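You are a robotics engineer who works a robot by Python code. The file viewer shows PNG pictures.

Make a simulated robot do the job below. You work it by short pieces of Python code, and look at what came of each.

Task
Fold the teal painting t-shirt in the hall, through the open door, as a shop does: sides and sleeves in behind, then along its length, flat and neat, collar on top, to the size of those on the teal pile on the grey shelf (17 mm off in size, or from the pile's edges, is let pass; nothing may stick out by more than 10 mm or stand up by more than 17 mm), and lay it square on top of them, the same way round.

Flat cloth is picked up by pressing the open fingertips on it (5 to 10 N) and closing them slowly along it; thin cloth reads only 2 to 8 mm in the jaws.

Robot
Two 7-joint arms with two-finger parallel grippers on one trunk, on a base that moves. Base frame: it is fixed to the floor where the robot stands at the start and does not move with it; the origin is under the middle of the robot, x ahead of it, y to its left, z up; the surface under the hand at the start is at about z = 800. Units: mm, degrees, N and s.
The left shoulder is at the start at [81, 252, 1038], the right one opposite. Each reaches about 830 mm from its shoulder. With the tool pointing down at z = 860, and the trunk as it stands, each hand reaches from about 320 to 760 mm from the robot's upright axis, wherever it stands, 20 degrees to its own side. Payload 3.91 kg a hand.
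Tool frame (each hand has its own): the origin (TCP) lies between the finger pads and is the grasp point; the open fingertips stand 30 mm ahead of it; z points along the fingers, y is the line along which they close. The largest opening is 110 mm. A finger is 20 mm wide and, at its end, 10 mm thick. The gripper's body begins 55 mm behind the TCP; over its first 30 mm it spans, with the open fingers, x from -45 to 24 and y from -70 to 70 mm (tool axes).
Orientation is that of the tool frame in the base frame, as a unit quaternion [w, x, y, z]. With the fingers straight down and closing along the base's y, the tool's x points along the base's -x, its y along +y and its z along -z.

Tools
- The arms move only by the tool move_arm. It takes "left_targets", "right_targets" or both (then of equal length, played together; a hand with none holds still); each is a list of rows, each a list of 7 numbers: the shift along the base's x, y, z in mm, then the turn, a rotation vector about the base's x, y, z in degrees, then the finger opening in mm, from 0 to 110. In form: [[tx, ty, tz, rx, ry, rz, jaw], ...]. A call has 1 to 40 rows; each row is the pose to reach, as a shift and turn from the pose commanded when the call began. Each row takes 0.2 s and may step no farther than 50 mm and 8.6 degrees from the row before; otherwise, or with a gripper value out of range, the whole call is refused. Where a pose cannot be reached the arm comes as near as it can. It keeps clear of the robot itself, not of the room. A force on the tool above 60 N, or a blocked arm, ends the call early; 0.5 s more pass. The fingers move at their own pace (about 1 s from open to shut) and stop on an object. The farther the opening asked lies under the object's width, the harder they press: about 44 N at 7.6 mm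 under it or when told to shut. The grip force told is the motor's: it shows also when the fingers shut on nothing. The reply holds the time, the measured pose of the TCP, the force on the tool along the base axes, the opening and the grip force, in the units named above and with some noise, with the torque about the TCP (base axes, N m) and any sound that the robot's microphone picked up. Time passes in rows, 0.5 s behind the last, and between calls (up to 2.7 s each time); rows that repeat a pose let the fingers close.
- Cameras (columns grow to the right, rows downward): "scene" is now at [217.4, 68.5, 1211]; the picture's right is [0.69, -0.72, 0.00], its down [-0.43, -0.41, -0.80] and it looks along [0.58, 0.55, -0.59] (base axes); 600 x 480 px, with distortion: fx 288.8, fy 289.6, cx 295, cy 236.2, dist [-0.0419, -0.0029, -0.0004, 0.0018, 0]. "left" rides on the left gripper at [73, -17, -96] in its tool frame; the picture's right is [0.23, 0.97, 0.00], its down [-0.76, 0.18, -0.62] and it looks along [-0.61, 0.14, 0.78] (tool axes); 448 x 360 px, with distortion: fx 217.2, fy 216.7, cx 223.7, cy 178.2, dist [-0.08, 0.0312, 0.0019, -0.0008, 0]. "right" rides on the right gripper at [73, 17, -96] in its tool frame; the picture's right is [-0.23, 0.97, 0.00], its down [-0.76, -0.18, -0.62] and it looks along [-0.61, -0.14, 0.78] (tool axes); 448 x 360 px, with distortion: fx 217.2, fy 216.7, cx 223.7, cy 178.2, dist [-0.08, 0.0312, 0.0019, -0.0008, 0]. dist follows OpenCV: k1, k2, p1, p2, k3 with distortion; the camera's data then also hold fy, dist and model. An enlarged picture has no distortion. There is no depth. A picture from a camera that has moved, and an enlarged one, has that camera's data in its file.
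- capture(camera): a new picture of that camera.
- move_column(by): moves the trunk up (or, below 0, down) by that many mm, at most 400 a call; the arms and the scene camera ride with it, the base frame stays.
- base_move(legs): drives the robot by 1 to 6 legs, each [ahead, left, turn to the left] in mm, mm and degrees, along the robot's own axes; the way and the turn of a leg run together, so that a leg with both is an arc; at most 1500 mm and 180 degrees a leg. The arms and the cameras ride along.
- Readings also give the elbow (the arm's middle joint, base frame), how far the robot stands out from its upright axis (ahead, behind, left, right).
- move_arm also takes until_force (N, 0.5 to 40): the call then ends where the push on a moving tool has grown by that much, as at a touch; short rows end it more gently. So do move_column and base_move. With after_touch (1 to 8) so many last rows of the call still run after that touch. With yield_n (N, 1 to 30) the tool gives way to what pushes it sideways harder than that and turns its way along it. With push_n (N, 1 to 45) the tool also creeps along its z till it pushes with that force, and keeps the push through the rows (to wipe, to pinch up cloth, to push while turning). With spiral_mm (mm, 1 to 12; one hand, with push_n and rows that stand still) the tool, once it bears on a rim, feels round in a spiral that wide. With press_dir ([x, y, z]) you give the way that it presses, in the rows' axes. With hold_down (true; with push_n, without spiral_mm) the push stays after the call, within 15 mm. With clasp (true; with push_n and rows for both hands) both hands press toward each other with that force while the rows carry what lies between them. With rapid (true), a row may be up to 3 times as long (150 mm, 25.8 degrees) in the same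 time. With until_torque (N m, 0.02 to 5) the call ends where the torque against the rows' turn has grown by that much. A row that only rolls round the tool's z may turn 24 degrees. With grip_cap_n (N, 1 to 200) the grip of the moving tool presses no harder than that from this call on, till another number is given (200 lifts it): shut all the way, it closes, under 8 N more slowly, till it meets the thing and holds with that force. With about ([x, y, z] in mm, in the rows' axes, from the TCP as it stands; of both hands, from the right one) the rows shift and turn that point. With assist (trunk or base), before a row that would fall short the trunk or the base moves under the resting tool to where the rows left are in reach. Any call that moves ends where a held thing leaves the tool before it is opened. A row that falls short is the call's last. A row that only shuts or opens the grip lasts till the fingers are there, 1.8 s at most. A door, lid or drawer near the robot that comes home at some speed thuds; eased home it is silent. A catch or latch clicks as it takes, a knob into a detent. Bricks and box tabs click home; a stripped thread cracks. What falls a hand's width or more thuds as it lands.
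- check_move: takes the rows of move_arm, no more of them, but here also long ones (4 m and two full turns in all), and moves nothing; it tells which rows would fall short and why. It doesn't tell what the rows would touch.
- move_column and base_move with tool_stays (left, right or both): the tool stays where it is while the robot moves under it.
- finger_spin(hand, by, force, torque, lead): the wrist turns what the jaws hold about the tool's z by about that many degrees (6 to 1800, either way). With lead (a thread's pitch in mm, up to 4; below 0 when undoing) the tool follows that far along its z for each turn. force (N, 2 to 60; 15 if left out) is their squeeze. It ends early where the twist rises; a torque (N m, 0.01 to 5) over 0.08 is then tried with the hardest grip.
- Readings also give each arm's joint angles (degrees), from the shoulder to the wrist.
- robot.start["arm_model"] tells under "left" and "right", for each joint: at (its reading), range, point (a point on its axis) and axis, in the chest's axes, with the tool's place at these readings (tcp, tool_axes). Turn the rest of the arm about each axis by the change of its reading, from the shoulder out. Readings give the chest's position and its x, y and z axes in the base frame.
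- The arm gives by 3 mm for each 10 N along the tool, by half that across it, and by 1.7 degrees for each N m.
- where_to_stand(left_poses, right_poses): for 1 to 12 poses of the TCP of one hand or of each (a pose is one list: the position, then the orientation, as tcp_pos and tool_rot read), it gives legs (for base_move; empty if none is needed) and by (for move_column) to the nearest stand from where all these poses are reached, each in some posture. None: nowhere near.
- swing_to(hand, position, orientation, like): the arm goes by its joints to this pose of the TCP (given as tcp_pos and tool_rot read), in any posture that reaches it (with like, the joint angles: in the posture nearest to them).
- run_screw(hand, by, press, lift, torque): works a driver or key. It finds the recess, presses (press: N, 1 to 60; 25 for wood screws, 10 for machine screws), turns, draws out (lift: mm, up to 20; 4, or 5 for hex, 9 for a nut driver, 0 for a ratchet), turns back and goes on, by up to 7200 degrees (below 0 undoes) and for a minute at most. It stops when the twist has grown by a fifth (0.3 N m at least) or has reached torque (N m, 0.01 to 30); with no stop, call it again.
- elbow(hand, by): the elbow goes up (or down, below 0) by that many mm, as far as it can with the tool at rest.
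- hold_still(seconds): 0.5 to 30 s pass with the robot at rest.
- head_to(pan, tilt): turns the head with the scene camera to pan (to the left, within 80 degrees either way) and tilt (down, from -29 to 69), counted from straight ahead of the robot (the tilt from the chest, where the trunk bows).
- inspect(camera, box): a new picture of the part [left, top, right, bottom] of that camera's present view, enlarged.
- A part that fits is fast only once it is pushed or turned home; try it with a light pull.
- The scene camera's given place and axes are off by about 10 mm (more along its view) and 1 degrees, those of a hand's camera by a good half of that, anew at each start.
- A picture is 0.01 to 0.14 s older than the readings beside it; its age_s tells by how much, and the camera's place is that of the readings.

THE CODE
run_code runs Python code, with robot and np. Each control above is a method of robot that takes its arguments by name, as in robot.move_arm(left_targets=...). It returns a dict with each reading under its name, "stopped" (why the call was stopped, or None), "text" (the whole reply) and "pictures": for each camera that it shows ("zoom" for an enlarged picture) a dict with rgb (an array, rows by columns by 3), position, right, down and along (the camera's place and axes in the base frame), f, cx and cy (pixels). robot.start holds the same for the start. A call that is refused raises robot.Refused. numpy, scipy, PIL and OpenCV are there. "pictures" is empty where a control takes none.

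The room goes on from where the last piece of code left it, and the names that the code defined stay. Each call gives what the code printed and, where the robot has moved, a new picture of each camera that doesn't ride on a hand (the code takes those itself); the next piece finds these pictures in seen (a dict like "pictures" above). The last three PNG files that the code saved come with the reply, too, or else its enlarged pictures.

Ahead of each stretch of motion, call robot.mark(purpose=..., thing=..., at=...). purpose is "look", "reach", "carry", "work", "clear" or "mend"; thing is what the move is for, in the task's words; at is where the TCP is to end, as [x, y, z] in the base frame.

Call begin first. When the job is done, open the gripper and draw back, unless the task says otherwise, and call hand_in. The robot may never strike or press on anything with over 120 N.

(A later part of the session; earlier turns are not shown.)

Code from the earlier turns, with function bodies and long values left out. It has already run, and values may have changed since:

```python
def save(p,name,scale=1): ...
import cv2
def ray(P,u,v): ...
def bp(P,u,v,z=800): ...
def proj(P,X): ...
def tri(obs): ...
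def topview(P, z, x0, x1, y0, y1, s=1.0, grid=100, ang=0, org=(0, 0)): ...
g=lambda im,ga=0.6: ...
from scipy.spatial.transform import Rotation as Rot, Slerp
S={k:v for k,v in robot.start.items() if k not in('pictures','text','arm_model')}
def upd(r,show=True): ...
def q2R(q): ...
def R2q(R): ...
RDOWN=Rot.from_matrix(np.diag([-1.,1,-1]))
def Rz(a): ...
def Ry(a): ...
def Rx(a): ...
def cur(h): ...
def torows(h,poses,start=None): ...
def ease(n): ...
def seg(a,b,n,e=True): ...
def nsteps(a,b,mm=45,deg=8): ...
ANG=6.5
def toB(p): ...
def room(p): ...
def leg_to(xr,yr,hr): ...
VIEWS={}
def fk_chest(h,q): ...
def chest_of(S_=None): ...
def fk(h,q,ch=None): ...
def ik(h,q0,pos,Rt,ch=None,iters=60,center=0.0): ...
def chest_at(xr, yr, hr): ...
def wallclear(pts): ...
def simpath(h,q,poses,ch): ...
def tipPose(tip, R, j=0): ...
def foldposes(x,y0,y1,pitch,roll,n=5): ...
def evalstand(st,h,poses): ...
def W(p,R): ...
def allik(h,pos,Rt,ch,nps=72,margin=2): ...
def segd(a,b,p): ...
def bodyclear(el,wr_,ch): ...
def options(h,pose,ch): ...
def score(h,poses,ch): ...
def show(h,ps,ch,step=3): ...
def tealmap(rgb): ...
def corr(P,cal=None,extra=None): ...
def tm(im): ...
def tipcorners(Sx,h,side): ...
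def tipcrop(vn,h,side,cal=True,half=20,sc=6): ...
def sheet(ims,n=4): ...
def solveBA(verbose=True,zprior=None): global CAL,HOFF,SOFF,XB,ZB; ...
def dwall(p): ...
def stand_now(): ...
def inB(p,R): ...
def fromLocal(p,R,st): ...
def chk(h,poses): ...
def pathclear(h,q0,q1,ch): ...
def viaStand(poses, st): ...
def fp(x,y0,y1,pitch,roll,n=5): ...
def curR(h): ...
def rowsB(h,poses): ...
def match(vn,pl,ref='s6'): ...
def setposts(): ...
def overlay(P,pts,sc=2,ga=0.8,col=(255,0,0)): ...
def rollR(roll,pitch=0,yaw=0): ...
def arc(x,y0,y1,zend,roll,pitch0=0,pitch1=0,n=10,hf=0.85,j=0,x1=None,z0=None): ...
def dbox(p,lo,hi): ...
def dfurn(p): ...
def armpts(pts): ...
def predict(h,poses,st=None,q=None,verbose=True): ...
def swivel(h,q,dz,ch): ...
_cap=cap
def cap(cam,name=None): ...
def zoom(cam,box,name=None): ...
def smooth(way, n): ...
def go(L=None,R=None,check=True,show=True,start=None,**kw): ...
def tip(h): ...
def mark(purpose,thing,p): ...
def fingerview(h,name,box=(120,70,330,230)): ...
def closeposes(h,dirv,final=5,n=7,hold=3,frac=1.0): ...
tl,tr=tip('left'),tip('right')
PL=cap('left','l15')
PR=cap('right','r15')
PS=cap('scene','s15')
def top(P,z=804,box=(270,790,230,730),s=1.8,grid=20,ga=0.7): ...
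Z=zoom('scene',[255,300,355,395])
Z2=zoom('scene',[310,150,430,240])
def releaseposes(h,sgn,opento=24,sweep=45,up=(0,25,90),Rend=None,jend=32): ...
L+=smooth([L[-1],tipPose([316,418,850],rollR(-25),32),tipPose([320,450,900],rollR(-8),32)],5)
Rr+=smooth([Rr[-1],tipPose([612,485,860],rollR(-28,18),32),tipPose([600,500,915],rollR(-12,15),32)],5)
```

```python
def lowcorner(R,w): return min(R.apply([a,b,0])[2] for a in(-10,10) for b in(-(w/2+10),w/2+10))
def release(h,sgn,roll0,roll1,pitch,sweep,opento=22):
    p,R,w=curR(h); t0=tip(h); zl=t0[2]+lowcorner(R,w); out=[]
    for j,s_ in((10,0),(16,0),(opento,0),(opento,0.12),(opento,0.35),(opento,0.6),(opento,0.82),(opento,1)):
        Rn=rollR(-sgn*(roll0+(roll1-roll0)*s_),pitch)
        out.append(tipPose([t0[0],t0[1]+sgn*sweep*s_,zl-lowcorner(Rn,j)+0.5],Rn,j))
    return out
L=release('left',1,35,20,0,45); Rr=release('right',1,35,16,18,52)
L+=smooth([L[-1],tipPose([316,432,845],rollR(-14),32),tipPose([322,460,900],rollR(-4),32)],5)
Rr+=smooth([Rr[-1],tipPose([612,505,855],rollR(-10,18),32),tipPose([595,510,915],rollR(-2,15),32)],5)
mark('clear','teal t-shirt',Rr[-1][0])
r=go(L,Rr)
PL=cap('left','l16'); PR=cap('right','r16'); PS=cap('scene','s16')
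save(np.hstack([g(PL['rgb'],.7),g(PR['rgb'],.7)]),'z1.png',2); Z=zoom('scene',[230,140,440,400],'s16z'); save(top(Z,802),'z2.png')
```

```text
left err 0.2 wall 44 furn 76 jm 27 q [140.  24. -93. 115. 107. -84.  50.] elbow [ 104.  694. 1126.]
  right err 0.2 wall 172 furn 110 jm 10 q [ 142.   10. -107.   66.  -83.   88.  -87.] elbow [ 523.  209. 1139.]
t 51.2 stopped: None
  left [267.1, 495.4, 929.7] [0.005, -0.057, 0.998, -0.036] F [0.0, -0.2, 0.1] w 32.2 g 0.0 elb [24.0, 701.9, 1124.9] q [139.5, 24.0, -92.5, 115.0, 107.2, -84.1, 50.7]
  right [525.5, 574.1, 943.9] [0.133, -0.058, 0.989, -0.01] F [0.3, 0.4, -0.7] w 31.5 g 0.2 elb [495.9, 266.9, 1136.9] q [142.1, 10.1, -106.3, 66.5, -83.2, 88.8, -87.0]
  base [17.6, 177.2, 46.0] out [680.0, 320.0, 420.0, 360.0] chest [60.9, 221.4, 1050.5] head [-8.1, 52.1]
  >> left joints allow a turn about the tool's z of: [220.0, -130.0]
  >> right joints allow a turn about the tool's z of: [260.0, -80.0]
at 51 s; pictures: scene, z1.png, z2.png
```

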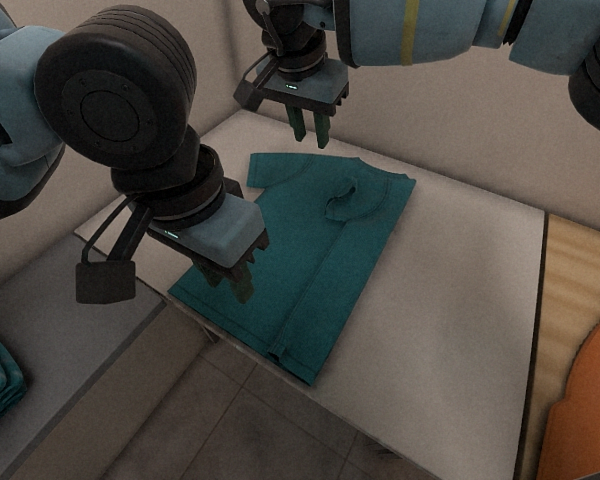

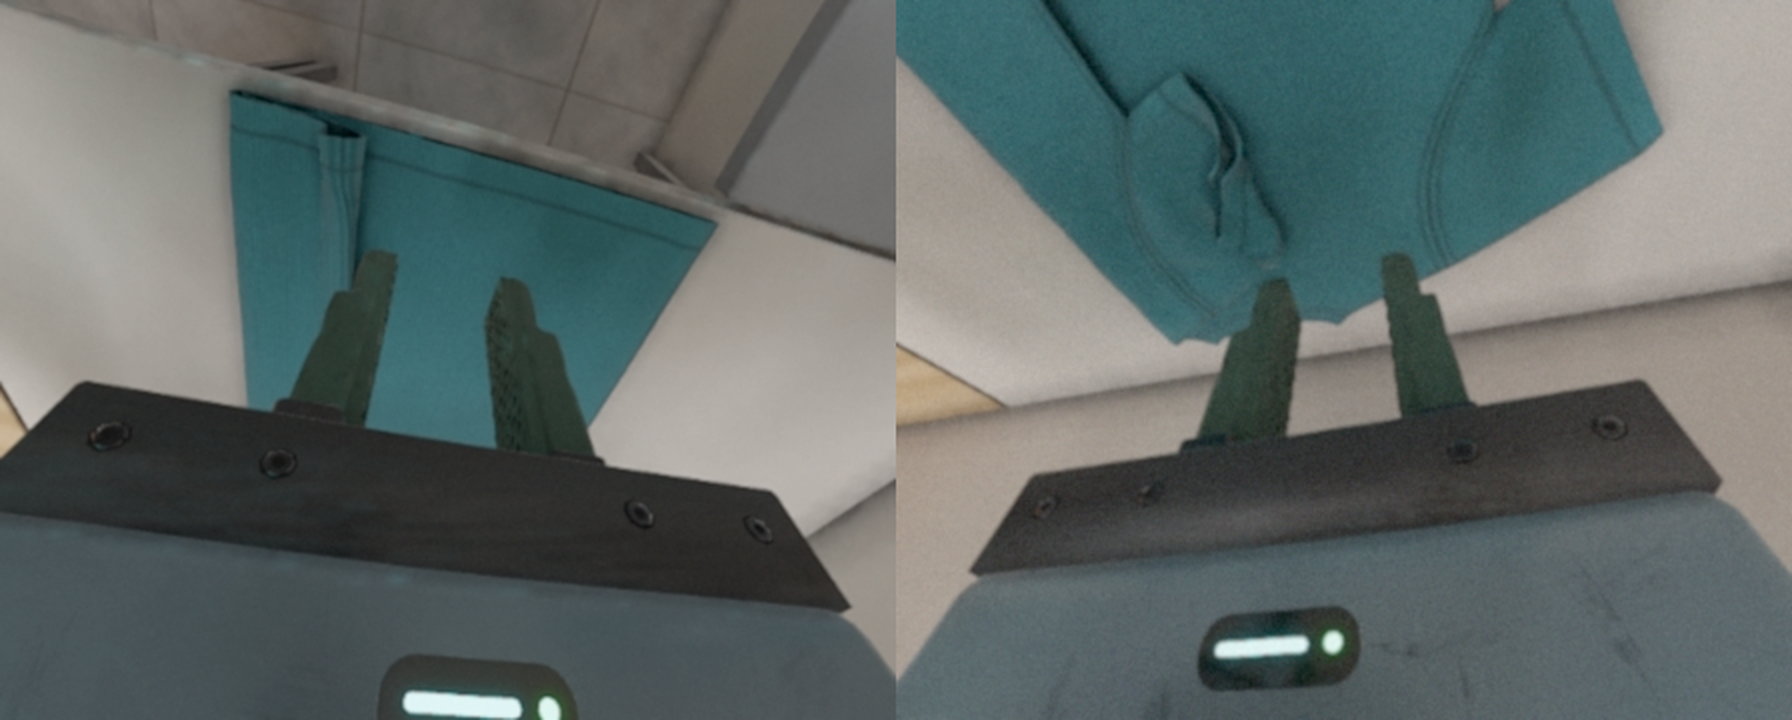

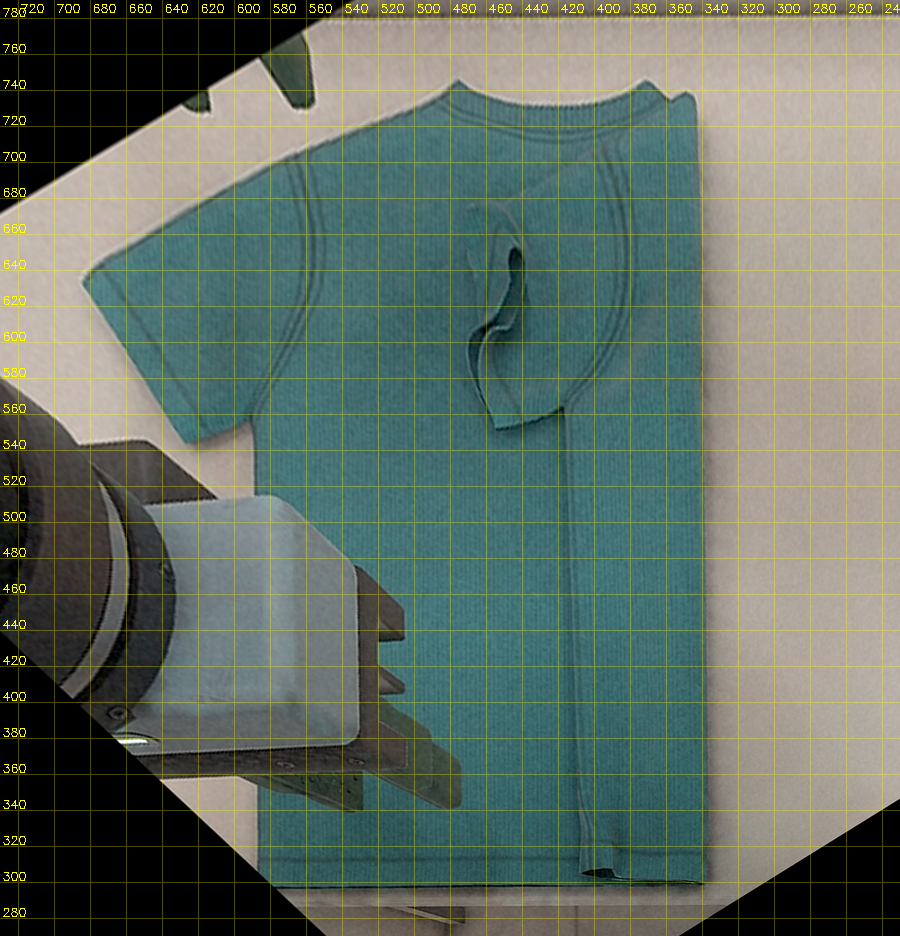

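```python
def zoomat(cam,X,half,name=None,asp=0.8):
    P=corr(_cap(cam)); u,v=proj(P,toB(X))[0]; H,W_=P['rgb'].shape[:2]
    b=[max(0,u-half),max(0,v-half*asp),min(W_,u+half),min(H,v+half*asp)]; return zoom(cam,b,name)
A=zoomat('scene',[610,450,808],45,'a'); B=zoomat('right',[610,450,808],55,'b'); Cc=zoomat('scene',[310,390,805],45,'c'); Dd=zoomat('left',[310,390,805],50,'d')
def side(Ps,h=600,ga=0.6): return np.hstack([cv2.resize(g(P['rgb'],ga),(int(P['rgb'].shape[1]*h/P['rgb'].shape[0]),h),interpolation=cv2.INTER_CUBIC) for P in Ps])
save(side([A,B]),'z1.png'); save(side([Cc,Dd]),'z2.png')
save(np.vstack([np.hstack([top(P,z,(530,700,400,500),2.6,20,0.6) for z in(805,810,815,820)]) for P in(A,B)]),'z3.png')
```

```text
at 51 s; pictures: z1.png, z2.png, z3.png
```

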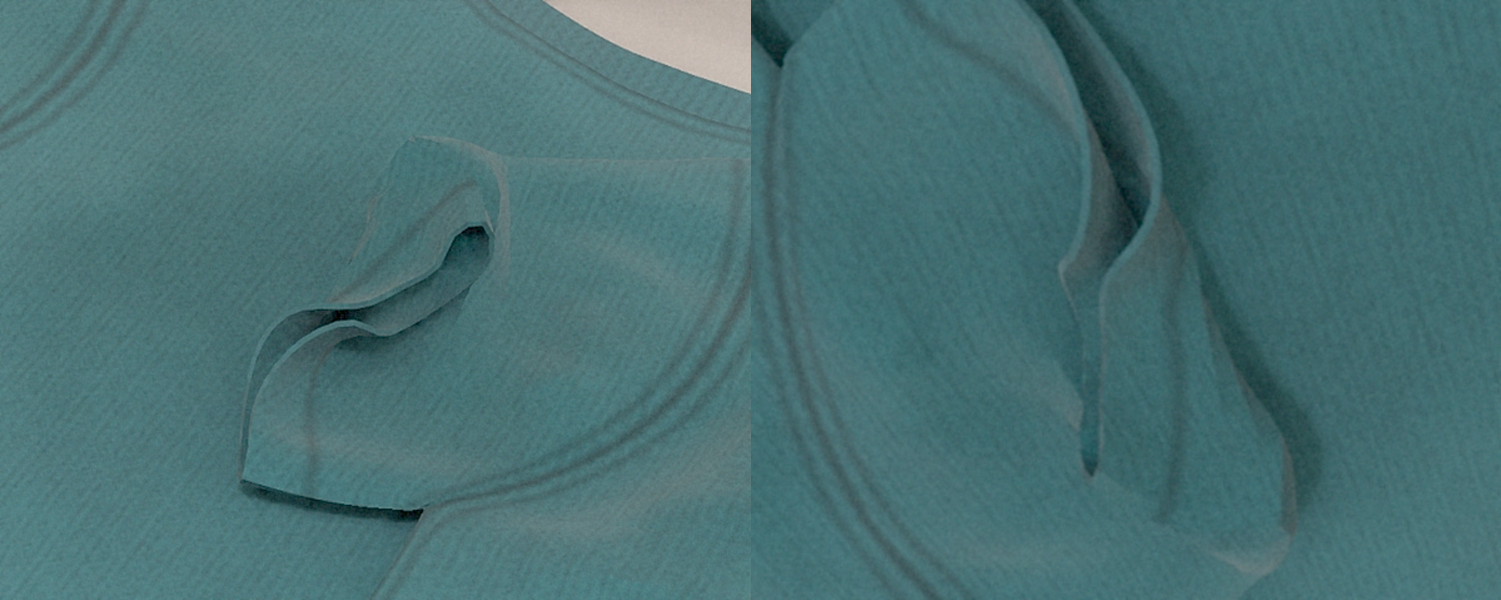

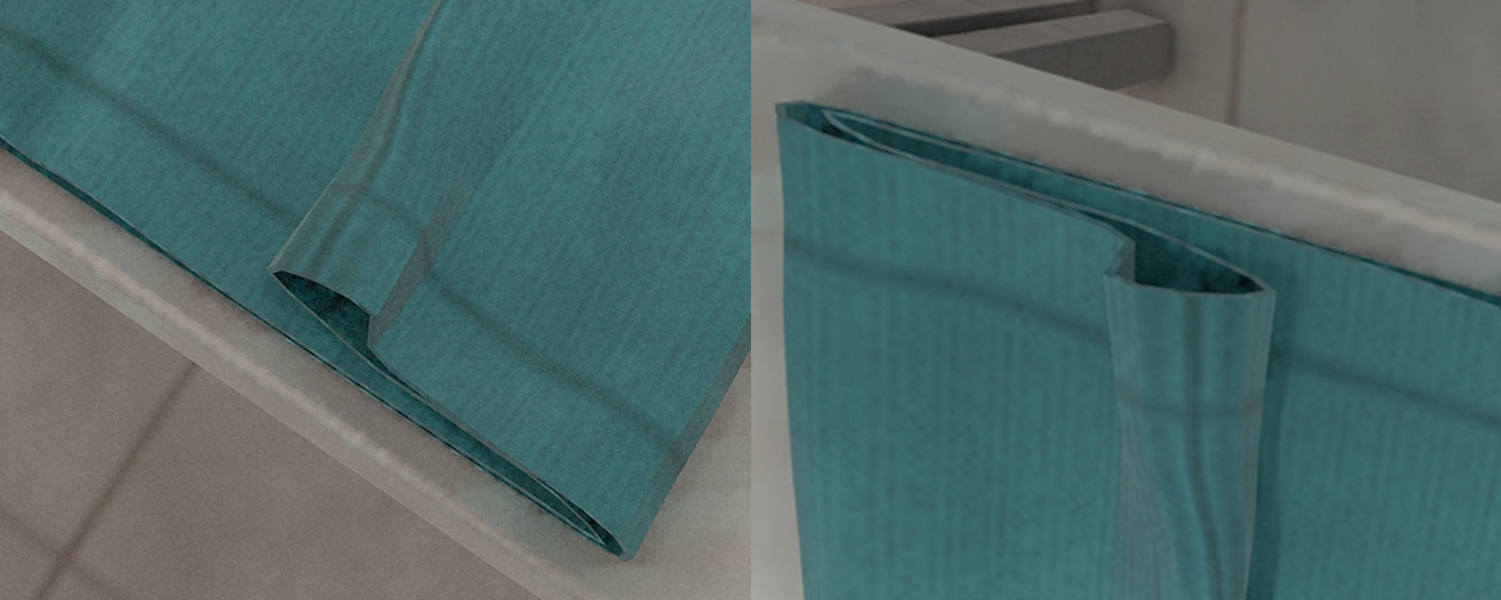

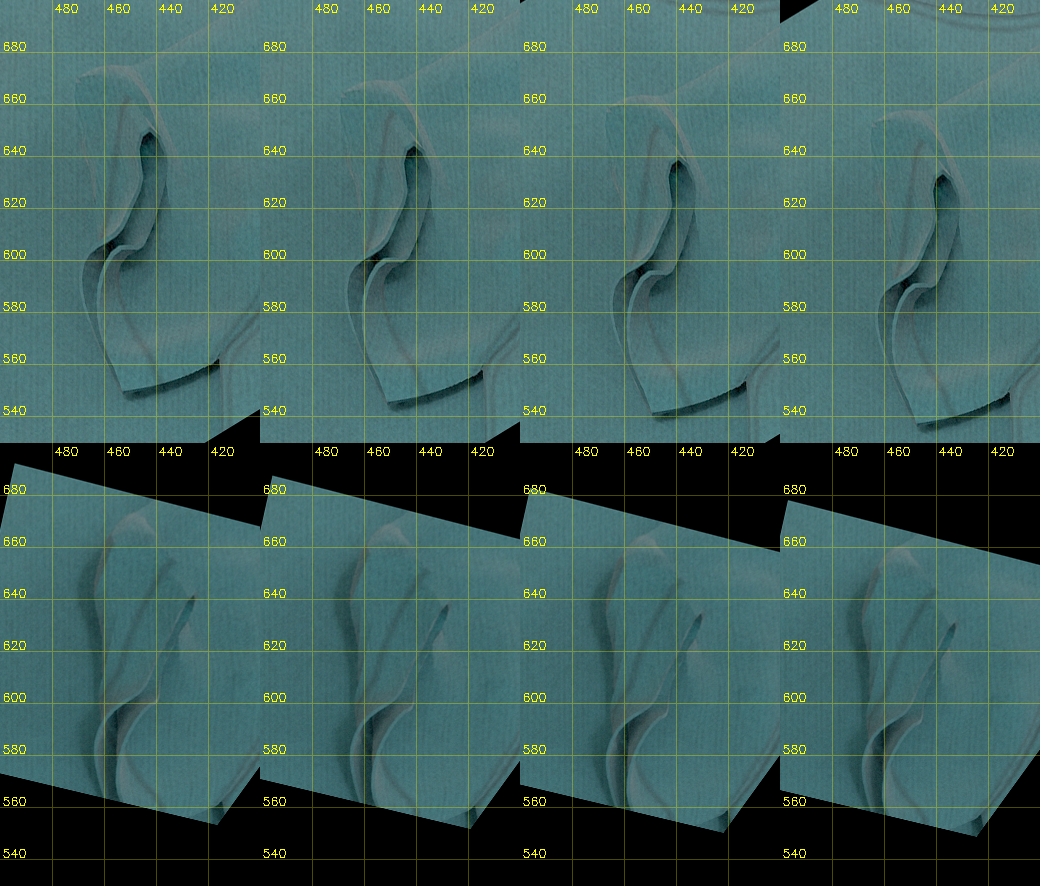

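```python
def line(p0,p1,R,j,n,e=False):
    return [tipPose(np.array(p0)+(np.array(p1,float)-p0)*t,R,j) for t in (ease(n) if e else np.arange(1,n+1)/n)]
L=smooth([curR('left'),tipPose([316,375,845],RDOWN,32),tipPose([314,358,810],RDOWN,32)],7)+line([314,358,809.5],[314,448,809.5],RDOWN,32,9)
Rr=smooth([curR('right'),tipPose([628,410,860],RDOWN,32),tipPose([633,392,811],RDOWN,32)],7)+line([633,392,810],[633,500,809.5],RDOWN,32,9)
L+=smooth([L[-1],tipPose([316,468,835],RDOWN,32),tipPose([325,485,890],RDOWN,32)],4)
Rr+=smooth([Rr[-1],tipPose([628,518,838],rollR(3,3),32),tipPose([605,530,895],rollR(5,8),32)],4)
mark('work','teal t-shirt: smooth the cuff and hem flat',[633,500,840])
r=go(L,Rr)
Z=zoom('scene',[230,140,440,400],'s17z'); save(top(Z,802),'z2.png')
A=zoomat('scene',[610,470,808],45,'a'); B=zoomat('right',[610,470,808],90,'b'); Dd=zoomat('left',[320,400,805],70,'d'); save(side([A,B,Dd],480),'z1.png')
```

```text
left err 0.2 wall 61 furn 153 jm 25 q [142.  24. -97. 114. 105. -84.  48.] elbow [  99.  694. 1135.]
  right err 0.0 wall 91 furn 151 jm 27 q [ 138.   12. -104.   62.  -80.   82.  -91.] elbow [ 533.  205. 1116.]
t 55.7 stopped: None
  left [268.1, 517.8, 920.1] [0.0, -0.058, 0.998, 0.001] F [-0.2, -0.2, -0.1] w 32.2 g 0.0 elb [20.9, 701.1, 1133.8] q [141.7, 24.2, -97.0, 114.0, 105.4, -84.0, 48.6]
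  right [538.2, 591.0, 924.6] [0.066, -0.054, 0.995, 0.049] F [0.0, -0.1, -0.8] w 31.5 g 0.0 elb [507.0, 263.1, 1117.0] q [138.3, 12.0, -103.9, 62.1, -80.0, 82.0, -91.5]
  base [17.7, 177.3, 46.0] out [710.0, 320.0, 420.0, 370.0] chest [61.1, 221.2, 1050.6] head [-8.1, 52.1]
  >> left joints allow a turn about the tool's z of: [220.0, -130.0]
  >> right joints allow a turn about the tool's z of: [270.0, -80.0]
at 56 s; pictures: scene, z2.png, z1.png
```

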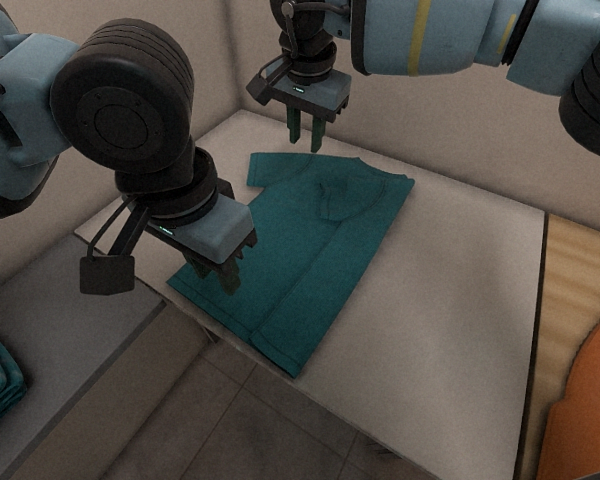

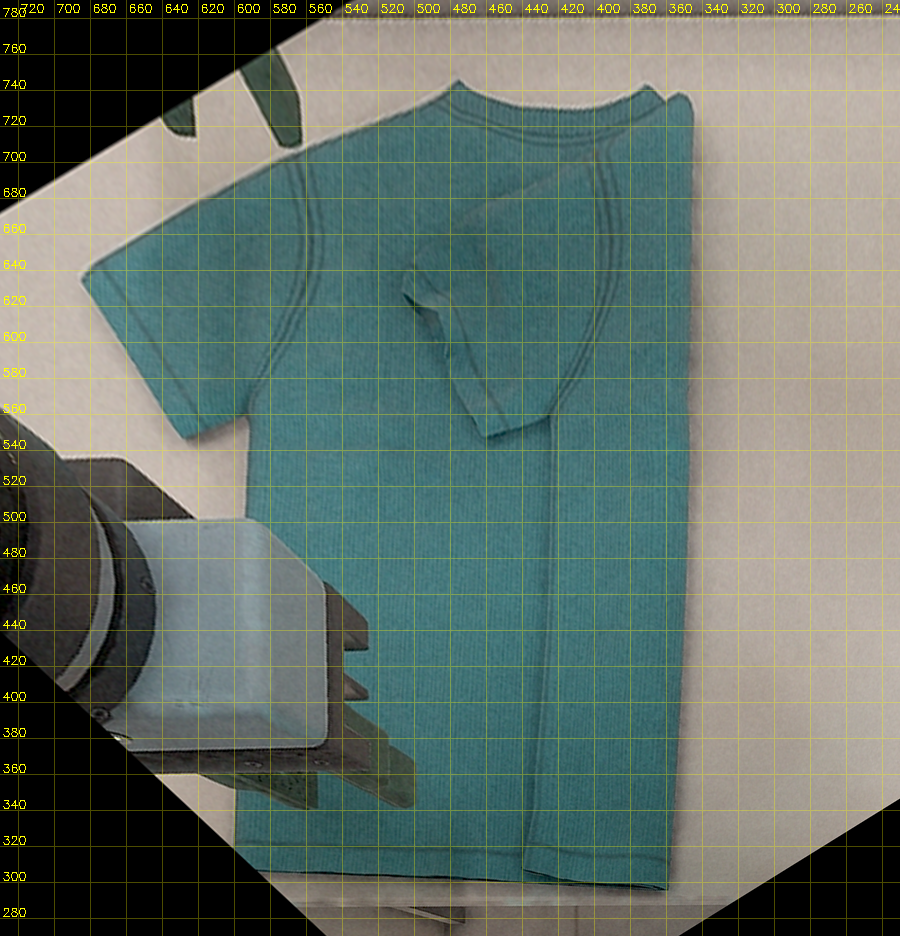

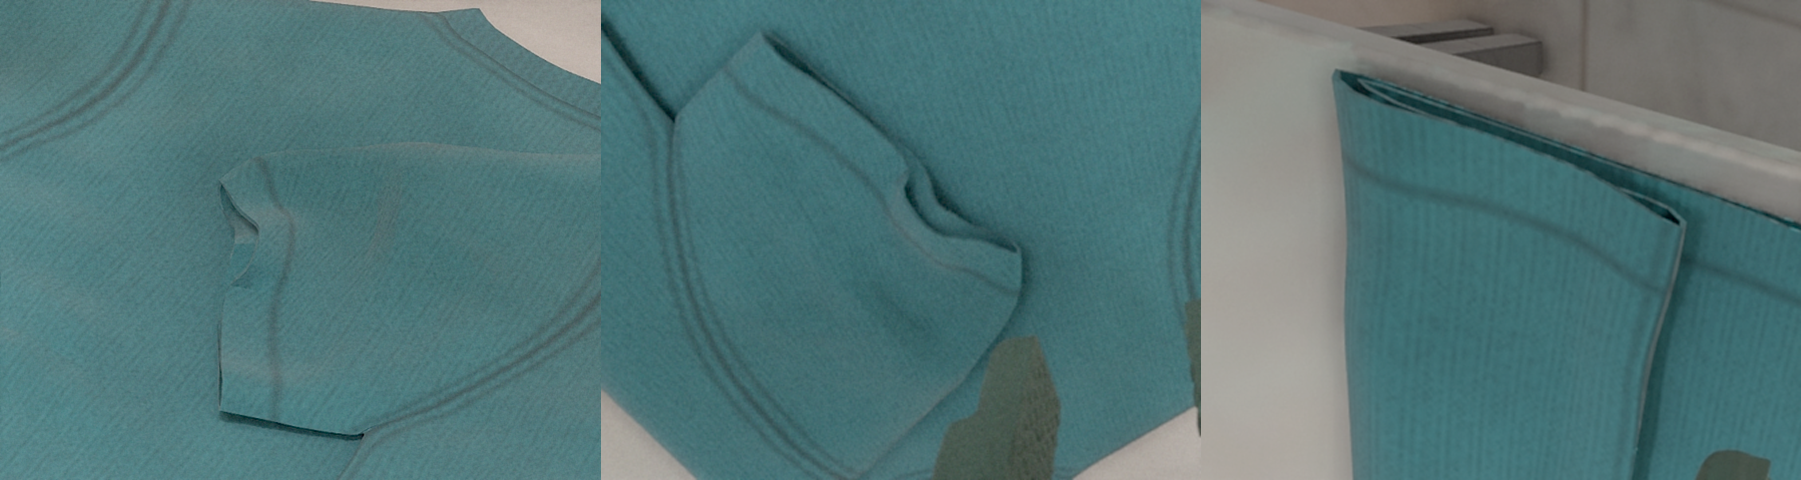

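```python
def outline(P,z,box=(270,790,230,730),s=2.0,thr=0.2):
    im=topview(corr(P),z,*box,s,0,ANG); t=cv2.GaussianBlur(tealmap(im),(0,0),1.0); return (t>thr),box,s
def edges_y(P,z,xs,box=(270,790,230,730)):
    m,box,s=outline(P,z,box)
    n,lab,stats,_=cv2.connectedComponentsWithStats(m.astype(np.uint8)); m=lab==1+np.argmax(stats[1:,4])
    for x in xs:
        c=np.where(m[int((box[1]-x)*s)])[0]
        if len(c): print(' x',x,'y from',box[3]-c.max()/s,'to',box[3]-c.min()/s,'w',(c.max()-c.min())/s)
def edges_x(P,z,ys,box=(270,790,230,730)):
    m,box,s=outline(P,z,box)
    n,lab,stats,_=cv2.connectedComponentsWithStats(m.astype(np.uint8)); m=lab==1+np.argmax(stats[1:,4])
    for y in ys:
        c=np.where(m[:,int((box[3]-y)*s)])[0]
        if len(c): print(' y',y,'x from',box[1]-c.max()/s,'to',box[1]-c.min()/s,'l',(c.max()-c.min())/s)
PS=cap('scene','s17'); edges_y(PS,802,[310,330,400,450,510,540,580,600,615,630,700,725]); edges_x(PS,802,[365,440,500,590])
for st in((60,240,45),(50,250,45),(40,270,45),(30,290,42),(20,310,38),(70,220,50),(40,250,50),(60,200,55),(0,330,36)):
  for lroll,lp in((25,0),(15,-8)):
    L=arc(324,572,495,815,lroll,0,lp,n=4,j=26); Rr=arc(615,642,405,822,30,8,8,n=4,j=26)
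    t=robot.check_move(left_targets=rowsB('left',viaStand(L,st)),right_targets=rowsB('right',viaStand(Rr,st)))['text']
    print(st,lroll,t[:150])
    for h,ps in(('left',L),('right',Rr)):
        p,R,_,_=fk(h,S[h+'_joint angles'],chest_at(*st))
        if lroll==25: predict(h,seg((p,Rot.from_matrix(R),0),ps[0],5)+ps,st)
```

```text
x 310 y from 359.0 to 600.5 w 241.5
 x 330 y from 357.5 to 599.0 w 241.5
 x 400 y from 353.0 to 538.0 w 185.0
 x 450 y from 351.0 to 533.0 w 182.0
 x 510 y from 349.0 to 593.0 w 244.0
 x 540 y from 348.0 to 592.0 w 244.0
 x 580 y from 349.5 to 650.0 w 300.5
 x 600 y from 348.5 to 663.0 w 314.5
 x 615 y from 348.0 to 672.0 w 324.0
 x 630 y from 348.0 to 682.0 w 334.0
 x 700 y from 348.0 to 573.5 w 225.5
 x 725 y from 347.0 to 508.5 w 161.5
 y 365 x from 296.5 to 735.5 l 439.0
 y 440 x from 300.0 to 729.0 l 429.0
 y 500 x from 303.0 to 729.0 l 426.0
 y 590 x from 306.5 to 692.0 l 385.5
(60, 240, 45) 25 every row is in reach
  left err 0.3 wall -10 furn 137 jm 18 q [ 142.   -5. -107.  115.   92.  -90.   72.] elbow [ 200.  658. 1135.]
  right err 0.3 wall 101 furn 134 jm 17 q [ 138.   72. -111.  127. -107.   53.  -72.] elbow [ 603.   -8. 1060.]
(60, 240, 45) 15 every row is in reach
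(50, 250, 45) 25 every row is in reach
  left err 0.3 wall -17 furn 137 jm 16 q [ 142.   -7. -107.  113.   92.  -90.   71.] elbow [ 198.  657. 1135.]
  right err 0.2 wall 109 furn 134 jm 18 q [ 138.   74. -111.  126. -105.   53.  -76.] elbow [ 589.   -9. 1057.]
(50, 250, 45) 15 every row is in reach
(40, 270, 45) 25 every row is in reach
  left err 0.1 wall -36 furn 137 jm 12 q [ 142.  -11. -106.  109.   94.  -90.   72.] elbow [ 199.  658. 1134.]
  right err 0.2 wall 114 furn 134 jm 18 q [ 138.   78. -111.  126. -104.   53.  -81.] elbow [ 569.   -9. 1053.]
(40, 270, 45) 15 every row is in reach
(30, 290, 42) 25 every row is in reach
  left err 0.1 wall -54 furn 137 jm 11 q [ 142.  -12. -106.  108.   95.  -90.   74.] elbow [ 212.  663. 1134.]
  right err 0.2 wall 120 furn 134 jm 21 q [ 137.   76. -110.  123. -101.   52.  -85.] elbow [ 549.   -7. 1054.]
(30, 290, 42) 15 every row is in reach
(20, 310, 38) 25 every row is in reach
  left err 0.2 wall -70 furn 137 jm 11 q [ 142.  -12. -106.  108.   97.  -90.   77.] elbow [ 227.  670. 1134.]
  right err 0.2 wall 125 furn 134 jm 24 q [ 135.   72. -109.  120.  -98.   51.  -90.] elbow [ 528.   -4. 1055.]
(20, 310, 38) 15 every row is in reach
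(70, 220, 50) 25 every row is in reach
  left err 0.3 wall 13 furn 133 jm 18 q [ 142.   -5. -107.  114.   90.  -89.   67.] elbow [ 176.  645. 1134.]
  right err 0.3 wall 80 furn 134 jm 14 q [ 140.   77. -113.  130. -110.   55.  -68.] elbow [ 623.   -7. 1056.]
(70, 220, 50) 15 every row is in reach
(40, 250, 50) 25 every row is in reach
  left err 0.1 wall -15 furn 134 jm 11 q [ 142.  -12. -106.  106.   92.  -89.   66.] elbow [ 170.  642. 1132.]
  right err 0.0 wall 94 furn 133 jm 16 q [ 140.   83. -113.  128. -105.   55.  -79.] elbow [ 578.  -10. 1046.]
(40, 250, 50) 15 every row is in reach
(60, 200, 55) 25 every row is in reach
  left err 0.2 wall 39 furn 126 jm 15 q [ 141.   -8. -107.  108.   88.  -88.   59.] elbow [ 140.  622. 1130.]
  right err 0.1 wall 82 furn 133 jm 14 q [ 141.   82. -114.  130. -110.   56.  -70.] elbow [ 620.   -8. 1049.]
(60, 200, 55) 15 every row is in reach
(0, 330, 36) 25 every row is in reach
  left err 0.2 wall -86 furn 137 jm 9 q [ 142.  -14. -106.  103.   98.  -91.   77.] elbow [ 224.  670. 1131.]
  right err 0.3 wall 125 furn 134 jm 27 q [ 134.   71. -107.  115.  -94.   51.  -97.] elbow [ 499.    3. 1054.]
(0, 330, 36) 15 every row is in reach
at 56 s; pictures: scene
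```

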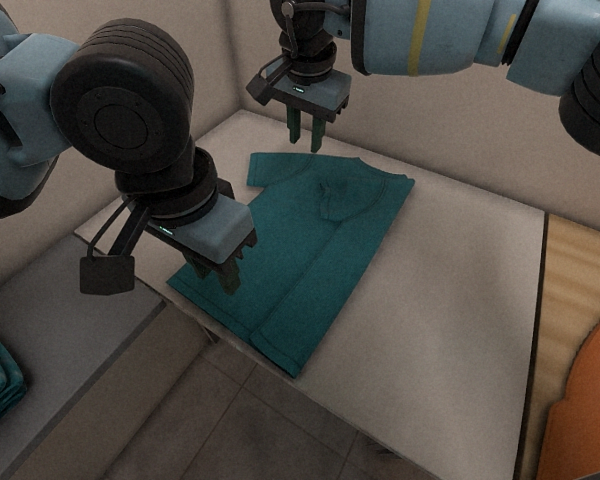

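```python
for st in((50,205,53),(50,210,52),(50,200,55)):
    L=arc(324,572,495,815,35,0,0,n=5,j=26); Rr=arc(615,642,405,822,32,8,8,n=5,j=26)
    t=robot.check_move(left_targets=rowsB('left',viaStand(L,st)),right_targets=rowsB('right',viaStand(Rr,st)))['text']
    print(st,t[:250])
    for h,ps in(('left',L),('right',Rr)):
        p,R,_,_=fk(h,S[h+'_joint angles'],chest_at(*st)); predict(h,seg((p,Rot.from_matrix(R),0),ps[0],5)+ps,st)
```

```text
(50, 205, 53) every row is in reach
  left err 0.1 wall 32 furn 118 jm 9 q [ 143.  -14. -110.  106.   87.  -93.   65.] elbow [ 165.  594. 1135.]
  right err 0.2 wall 89 furn 130 jm 16 q [ 140.   81. -114.  128. -109.   53.  -72.] elbow [ 606.  -16. 1049.]
(50, 210, 52) every row is in reach
  left err 0.1 wall 26 furn 118 jm 9 q [ 143.  -14. -110.  107.   87.  -93.   66.] elbow [ 171.  597. 1136.]
  right err 0.2 wall 91 furn 130 jm 16 q [ 139.   80. -113.  128. -109.   53.  -72.] elbow [ 604.  -16. 1050.]
(50, 200, 55) every row is in reach
  left err 0.1 wall 39 furn 118 jm 7 q [ 143.  -16. -110.  105.   86.  -92.   62.] elbow [ 156.  587. 1134.]
  right err 0.2 wall 86 furn 129 jm 15 q [ 141.   84. -114.  129. -110.   54.  -72.] elbow [ 607.  -16. 1045.]
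at 56 s; pictures: scene
```

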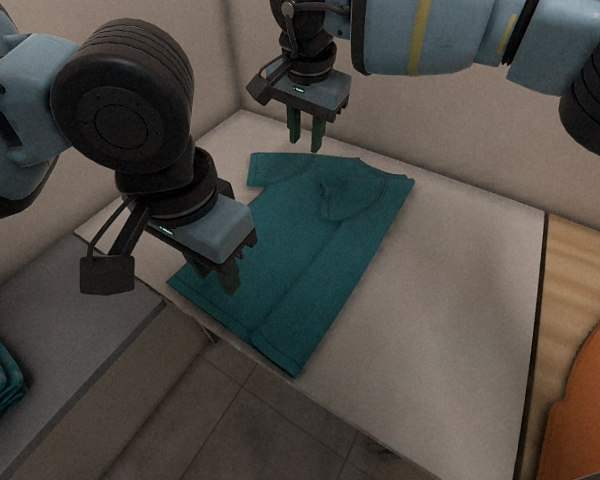

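```python
mark('reach','teal t-shirt: hem corner and left sleeve',[324,583,843])
upd(robot.base_move(legs=[leg_to(50,197,54)]),False); STAND=5; print(stand_now())
OP=27
Lg=tipPose([323,584,814],RDOWN,OP); Rg=tipPose([613,650,815],rollR(0,5),OP)
L=smooth([curR('left'),tipPose([320,583,835],RDOWN,OP),Lg],5); Rr=smooth([curR('right'),tipPose([606,652,838],rollR(0,5),OP),Rg],5)
go(L,Rr)
save(np.hstack([fingerview('left','l18'),fingerview('right','r18')]),'z1.png')
save(np.hstack([topview(corr(VIEWS['l18']),802,280,370,540,640,6,10,ANG),topview(corr(VIEWS['r18']),802,570,660,600,700,6,10,ANG)]),'z2.png')
```

```text
(np.float64(45.831096862706076), np.float64(194.66309501382446), 54.1)
  left err 0.0 wall 45 furn 134 jm 30 q [ 132.   14. -101.   98.   97.  -80.   29.] elbow [  43.  703. 1085.]
  right err 0.0 wall 115 furn 155 jm 31 q [ 129.   13. -107.   45.  -80.   82.  -95.] elbow [ 533.  349. 1065.]
t 58.7 stopped: None
  left [254.5, 617.7, 843.9] [0.0, -0.056, 0.998, 0.0] F [-0.3, -0.2, -0.2] w 26.2 g 0.0 elb [-37.0, 704.0, 1083.9] q [132.4, 14.0, -101.2, 98.0, 97.3, -80.0, 28.5]
  right [532.2, 716.0, 844.3] [0.044, -0.058, 0.997, 0.0] F [0.2, 0.3, -0.2] w 28.3 g 0.1 elb [488.9, 409.0, 1062.0] q [129.1, 13.2, -106.5, 44.9, -80.4, 83.0, -95.6]
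  base [23.5, 198.7, 60.6] out [760.0, 320.0, 370.0, 380.0] chest [57.5, 255.0, 1049.9] head [-8.1, 52.1]
  >> left joints allow a turn about the tool's z of: [200.0, -170.0]
  >> right joints allow a turn about the tool's z of: [270.0, -70.0]
at 59 s; pictures: scene, z1.png, z2.png
```

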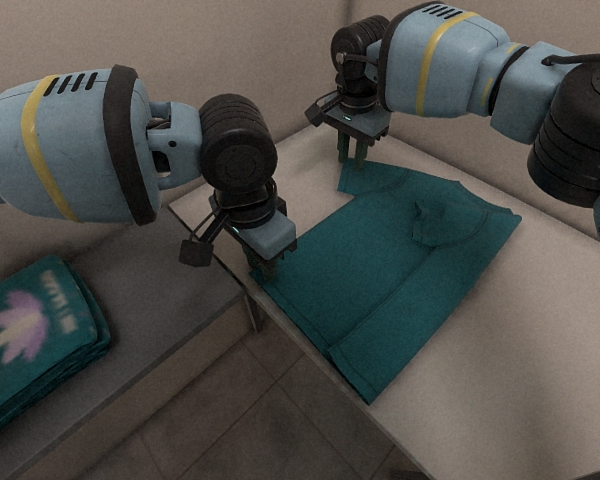

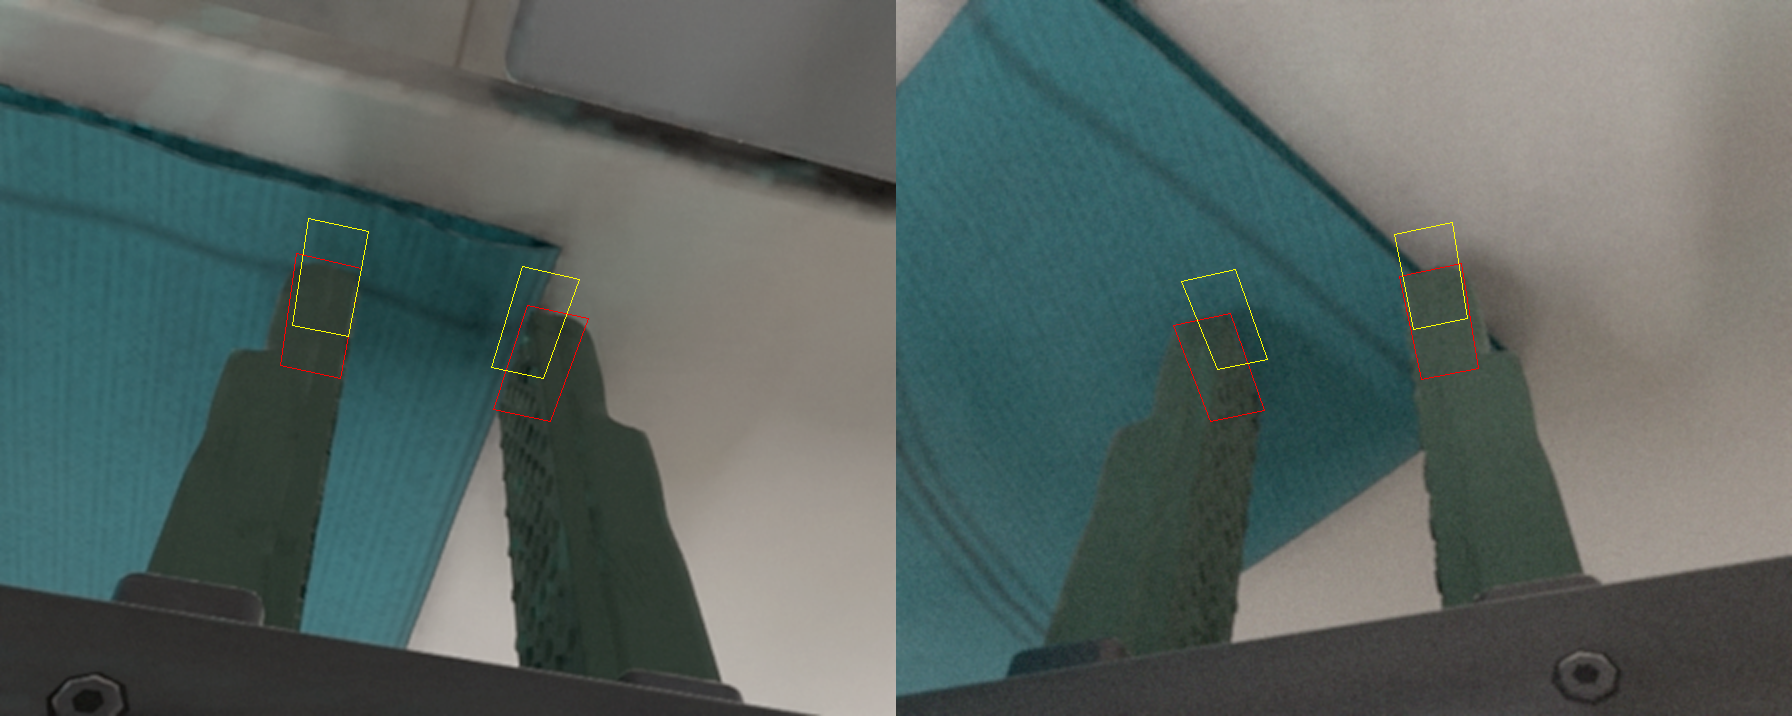

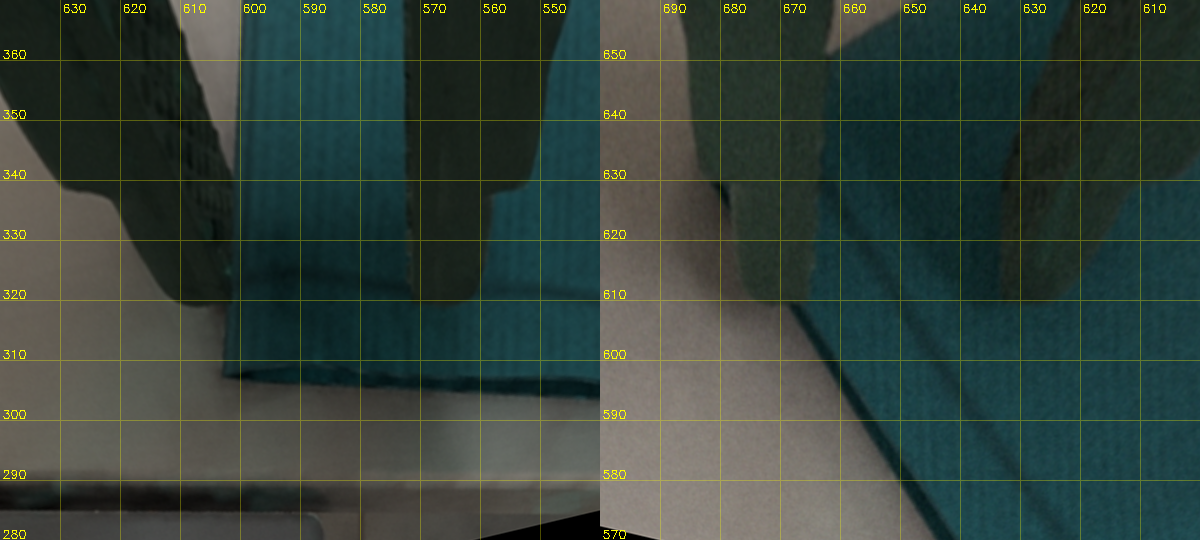

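```python
mark('work','teal t-shirt: pinch up the left edge',[323,570,831])
go([tipPose([323,580.5,814],RDOWN,curR('left')[2])]*6,[tipPose([613,649,815],rollR(0,5),curR('right')[2])]*6,push_n=7)
print(tip('left'),tip('right'))
assert S['left_wrist_force'][2]>4 and S['right_wrist_force'][2]>4
go(closeposes('left',[0,-1,0],n=6,hold=2,frac=1.1),closeposes('right',[0,-1,0],n=6,hold=2,frac=1.1),push_n=7)
print(tip('left'),tip('right'))
save(np.hstack([fingerview('left','l19'),fingerview('right','r19')]),'z1.png')
PS=cap('scene','s19'); edges_y(PS,802,[310,330,400,450,510,540,580,700,725]); Z=zoom('scene',[240,140,540,420],'s19z'); save(top(Z,802),'z2.png')
```

```text
left err 0.0 wall 54 furn 134 jm 35 q [ 132.   14. -101.   98.   97.  -80.   29.] elbow [  44.  703. 1084.]
  right err 0.0 wall 118 furn 154 jm 32 q [ 129.   14. -106.   46.  -80.   83.  -95.] elbow [ 536.  347. 1064.]
t 60.3 stopped: None
  left [255.1, 612.5, 833.3] [0.001, -0.056, 0.998, 0.002] F [-0.1, 0.4, 6.2] w 26.2 g 0.1 elb [-34.1, 703.0, 1076.9] q [131.4, 13.5, -101.7, 98.4, 96.0, -79.2, 29.5]
  right [534.6, 713.7, 830.8] [0.043, -0.055, 0.998, 0.006] F [-0.5, 0.2, 6.5] w 28.3 g 0.1 elb [493.9, 406.0, 1056.1] q [128.0, 14.1, -106.6, 46.1, -81.0, 81.1, -94.7]
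  base [23.5, 198.8, 60.6] out [760.0, 320.0, 360.0, 380.0] chest [57.0, 254.2, 1050.0] head [-8.1, 52.1]
  >> left joints allow a turn about the tool's z of: [200.0, -140.0]
  >> right joints allow a turn about the tool's z of: [270.0, -70.0]
[322.9 579.8 803.3] [614.5 648.8 800.9]
  left err 0.0 wall 55 furn 126 jm 36 q [ 131.   13. -102.   99.   96.  -79.   31.] elbow [  49.  700. 1079.]
  right err 0.0 wall 122 furn 142 jm 34 q [ 129.   18. -107.   52.  -81.   80.  -92.] elbow [ 549.  332. 1060.]
t 67.0 stopped: None
  left [256.3, 601.5, 833.4] [0.0, -0.056, 0.998, 0.0] F [-0.3, 0.6, 5.8] w 4.9 g 11.9 elb [-29.9, 702.1, 1075.9] q [131.1, 12.8, -101.3, 99.3, 95.8, -79.4, 31.1]
  right [535.8, 702.0, 830.9] [0.042, -0.056, 0.998, 0.007] F [-0.1, 0.2, 7.9] w 4.2 g 6.8 elb [508.0, 394.1, 1059.1] q [128.7, 17.3, -106.7, 51.6, -81.5, 80.6, -92.5]
  base [23.5, 198.7, 60.6] out [750.0, 320.0, 360.0, 400.0] chest [57.1, 254.2, 1049.9] head [-8.1, 52.1]
  >> left joints allow a turn about the tool's z of: [200.0, -140.0]
  >> right joints allow a turn about the tool's z of: [270.0, -80.0]
[322.7 568.6 803.4] [614.4 637.1 801. ]
 x 310 y from 355.5 to 579.0 w 223.5
 x 330 y from 355.0 to 555.5 w 200.5
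 x 400 y from 352.0 to 573.5 w 221.5
 x 450 y from 350.0 to 596.5 w 246.5
 x 510 y from 348.5 to 596.0 w 247.5
 x 540 y from 347.0 to 595.5 w 248.5
 x 580 y from 349.5 to 646.5 w 297.0
 x 700 y from 348.0 to 578.0 w 230.0
 x 725 y from 348.0 to 510.0 w 162.0
at 67 s; pictures: scene, z1.png, z2.png
```

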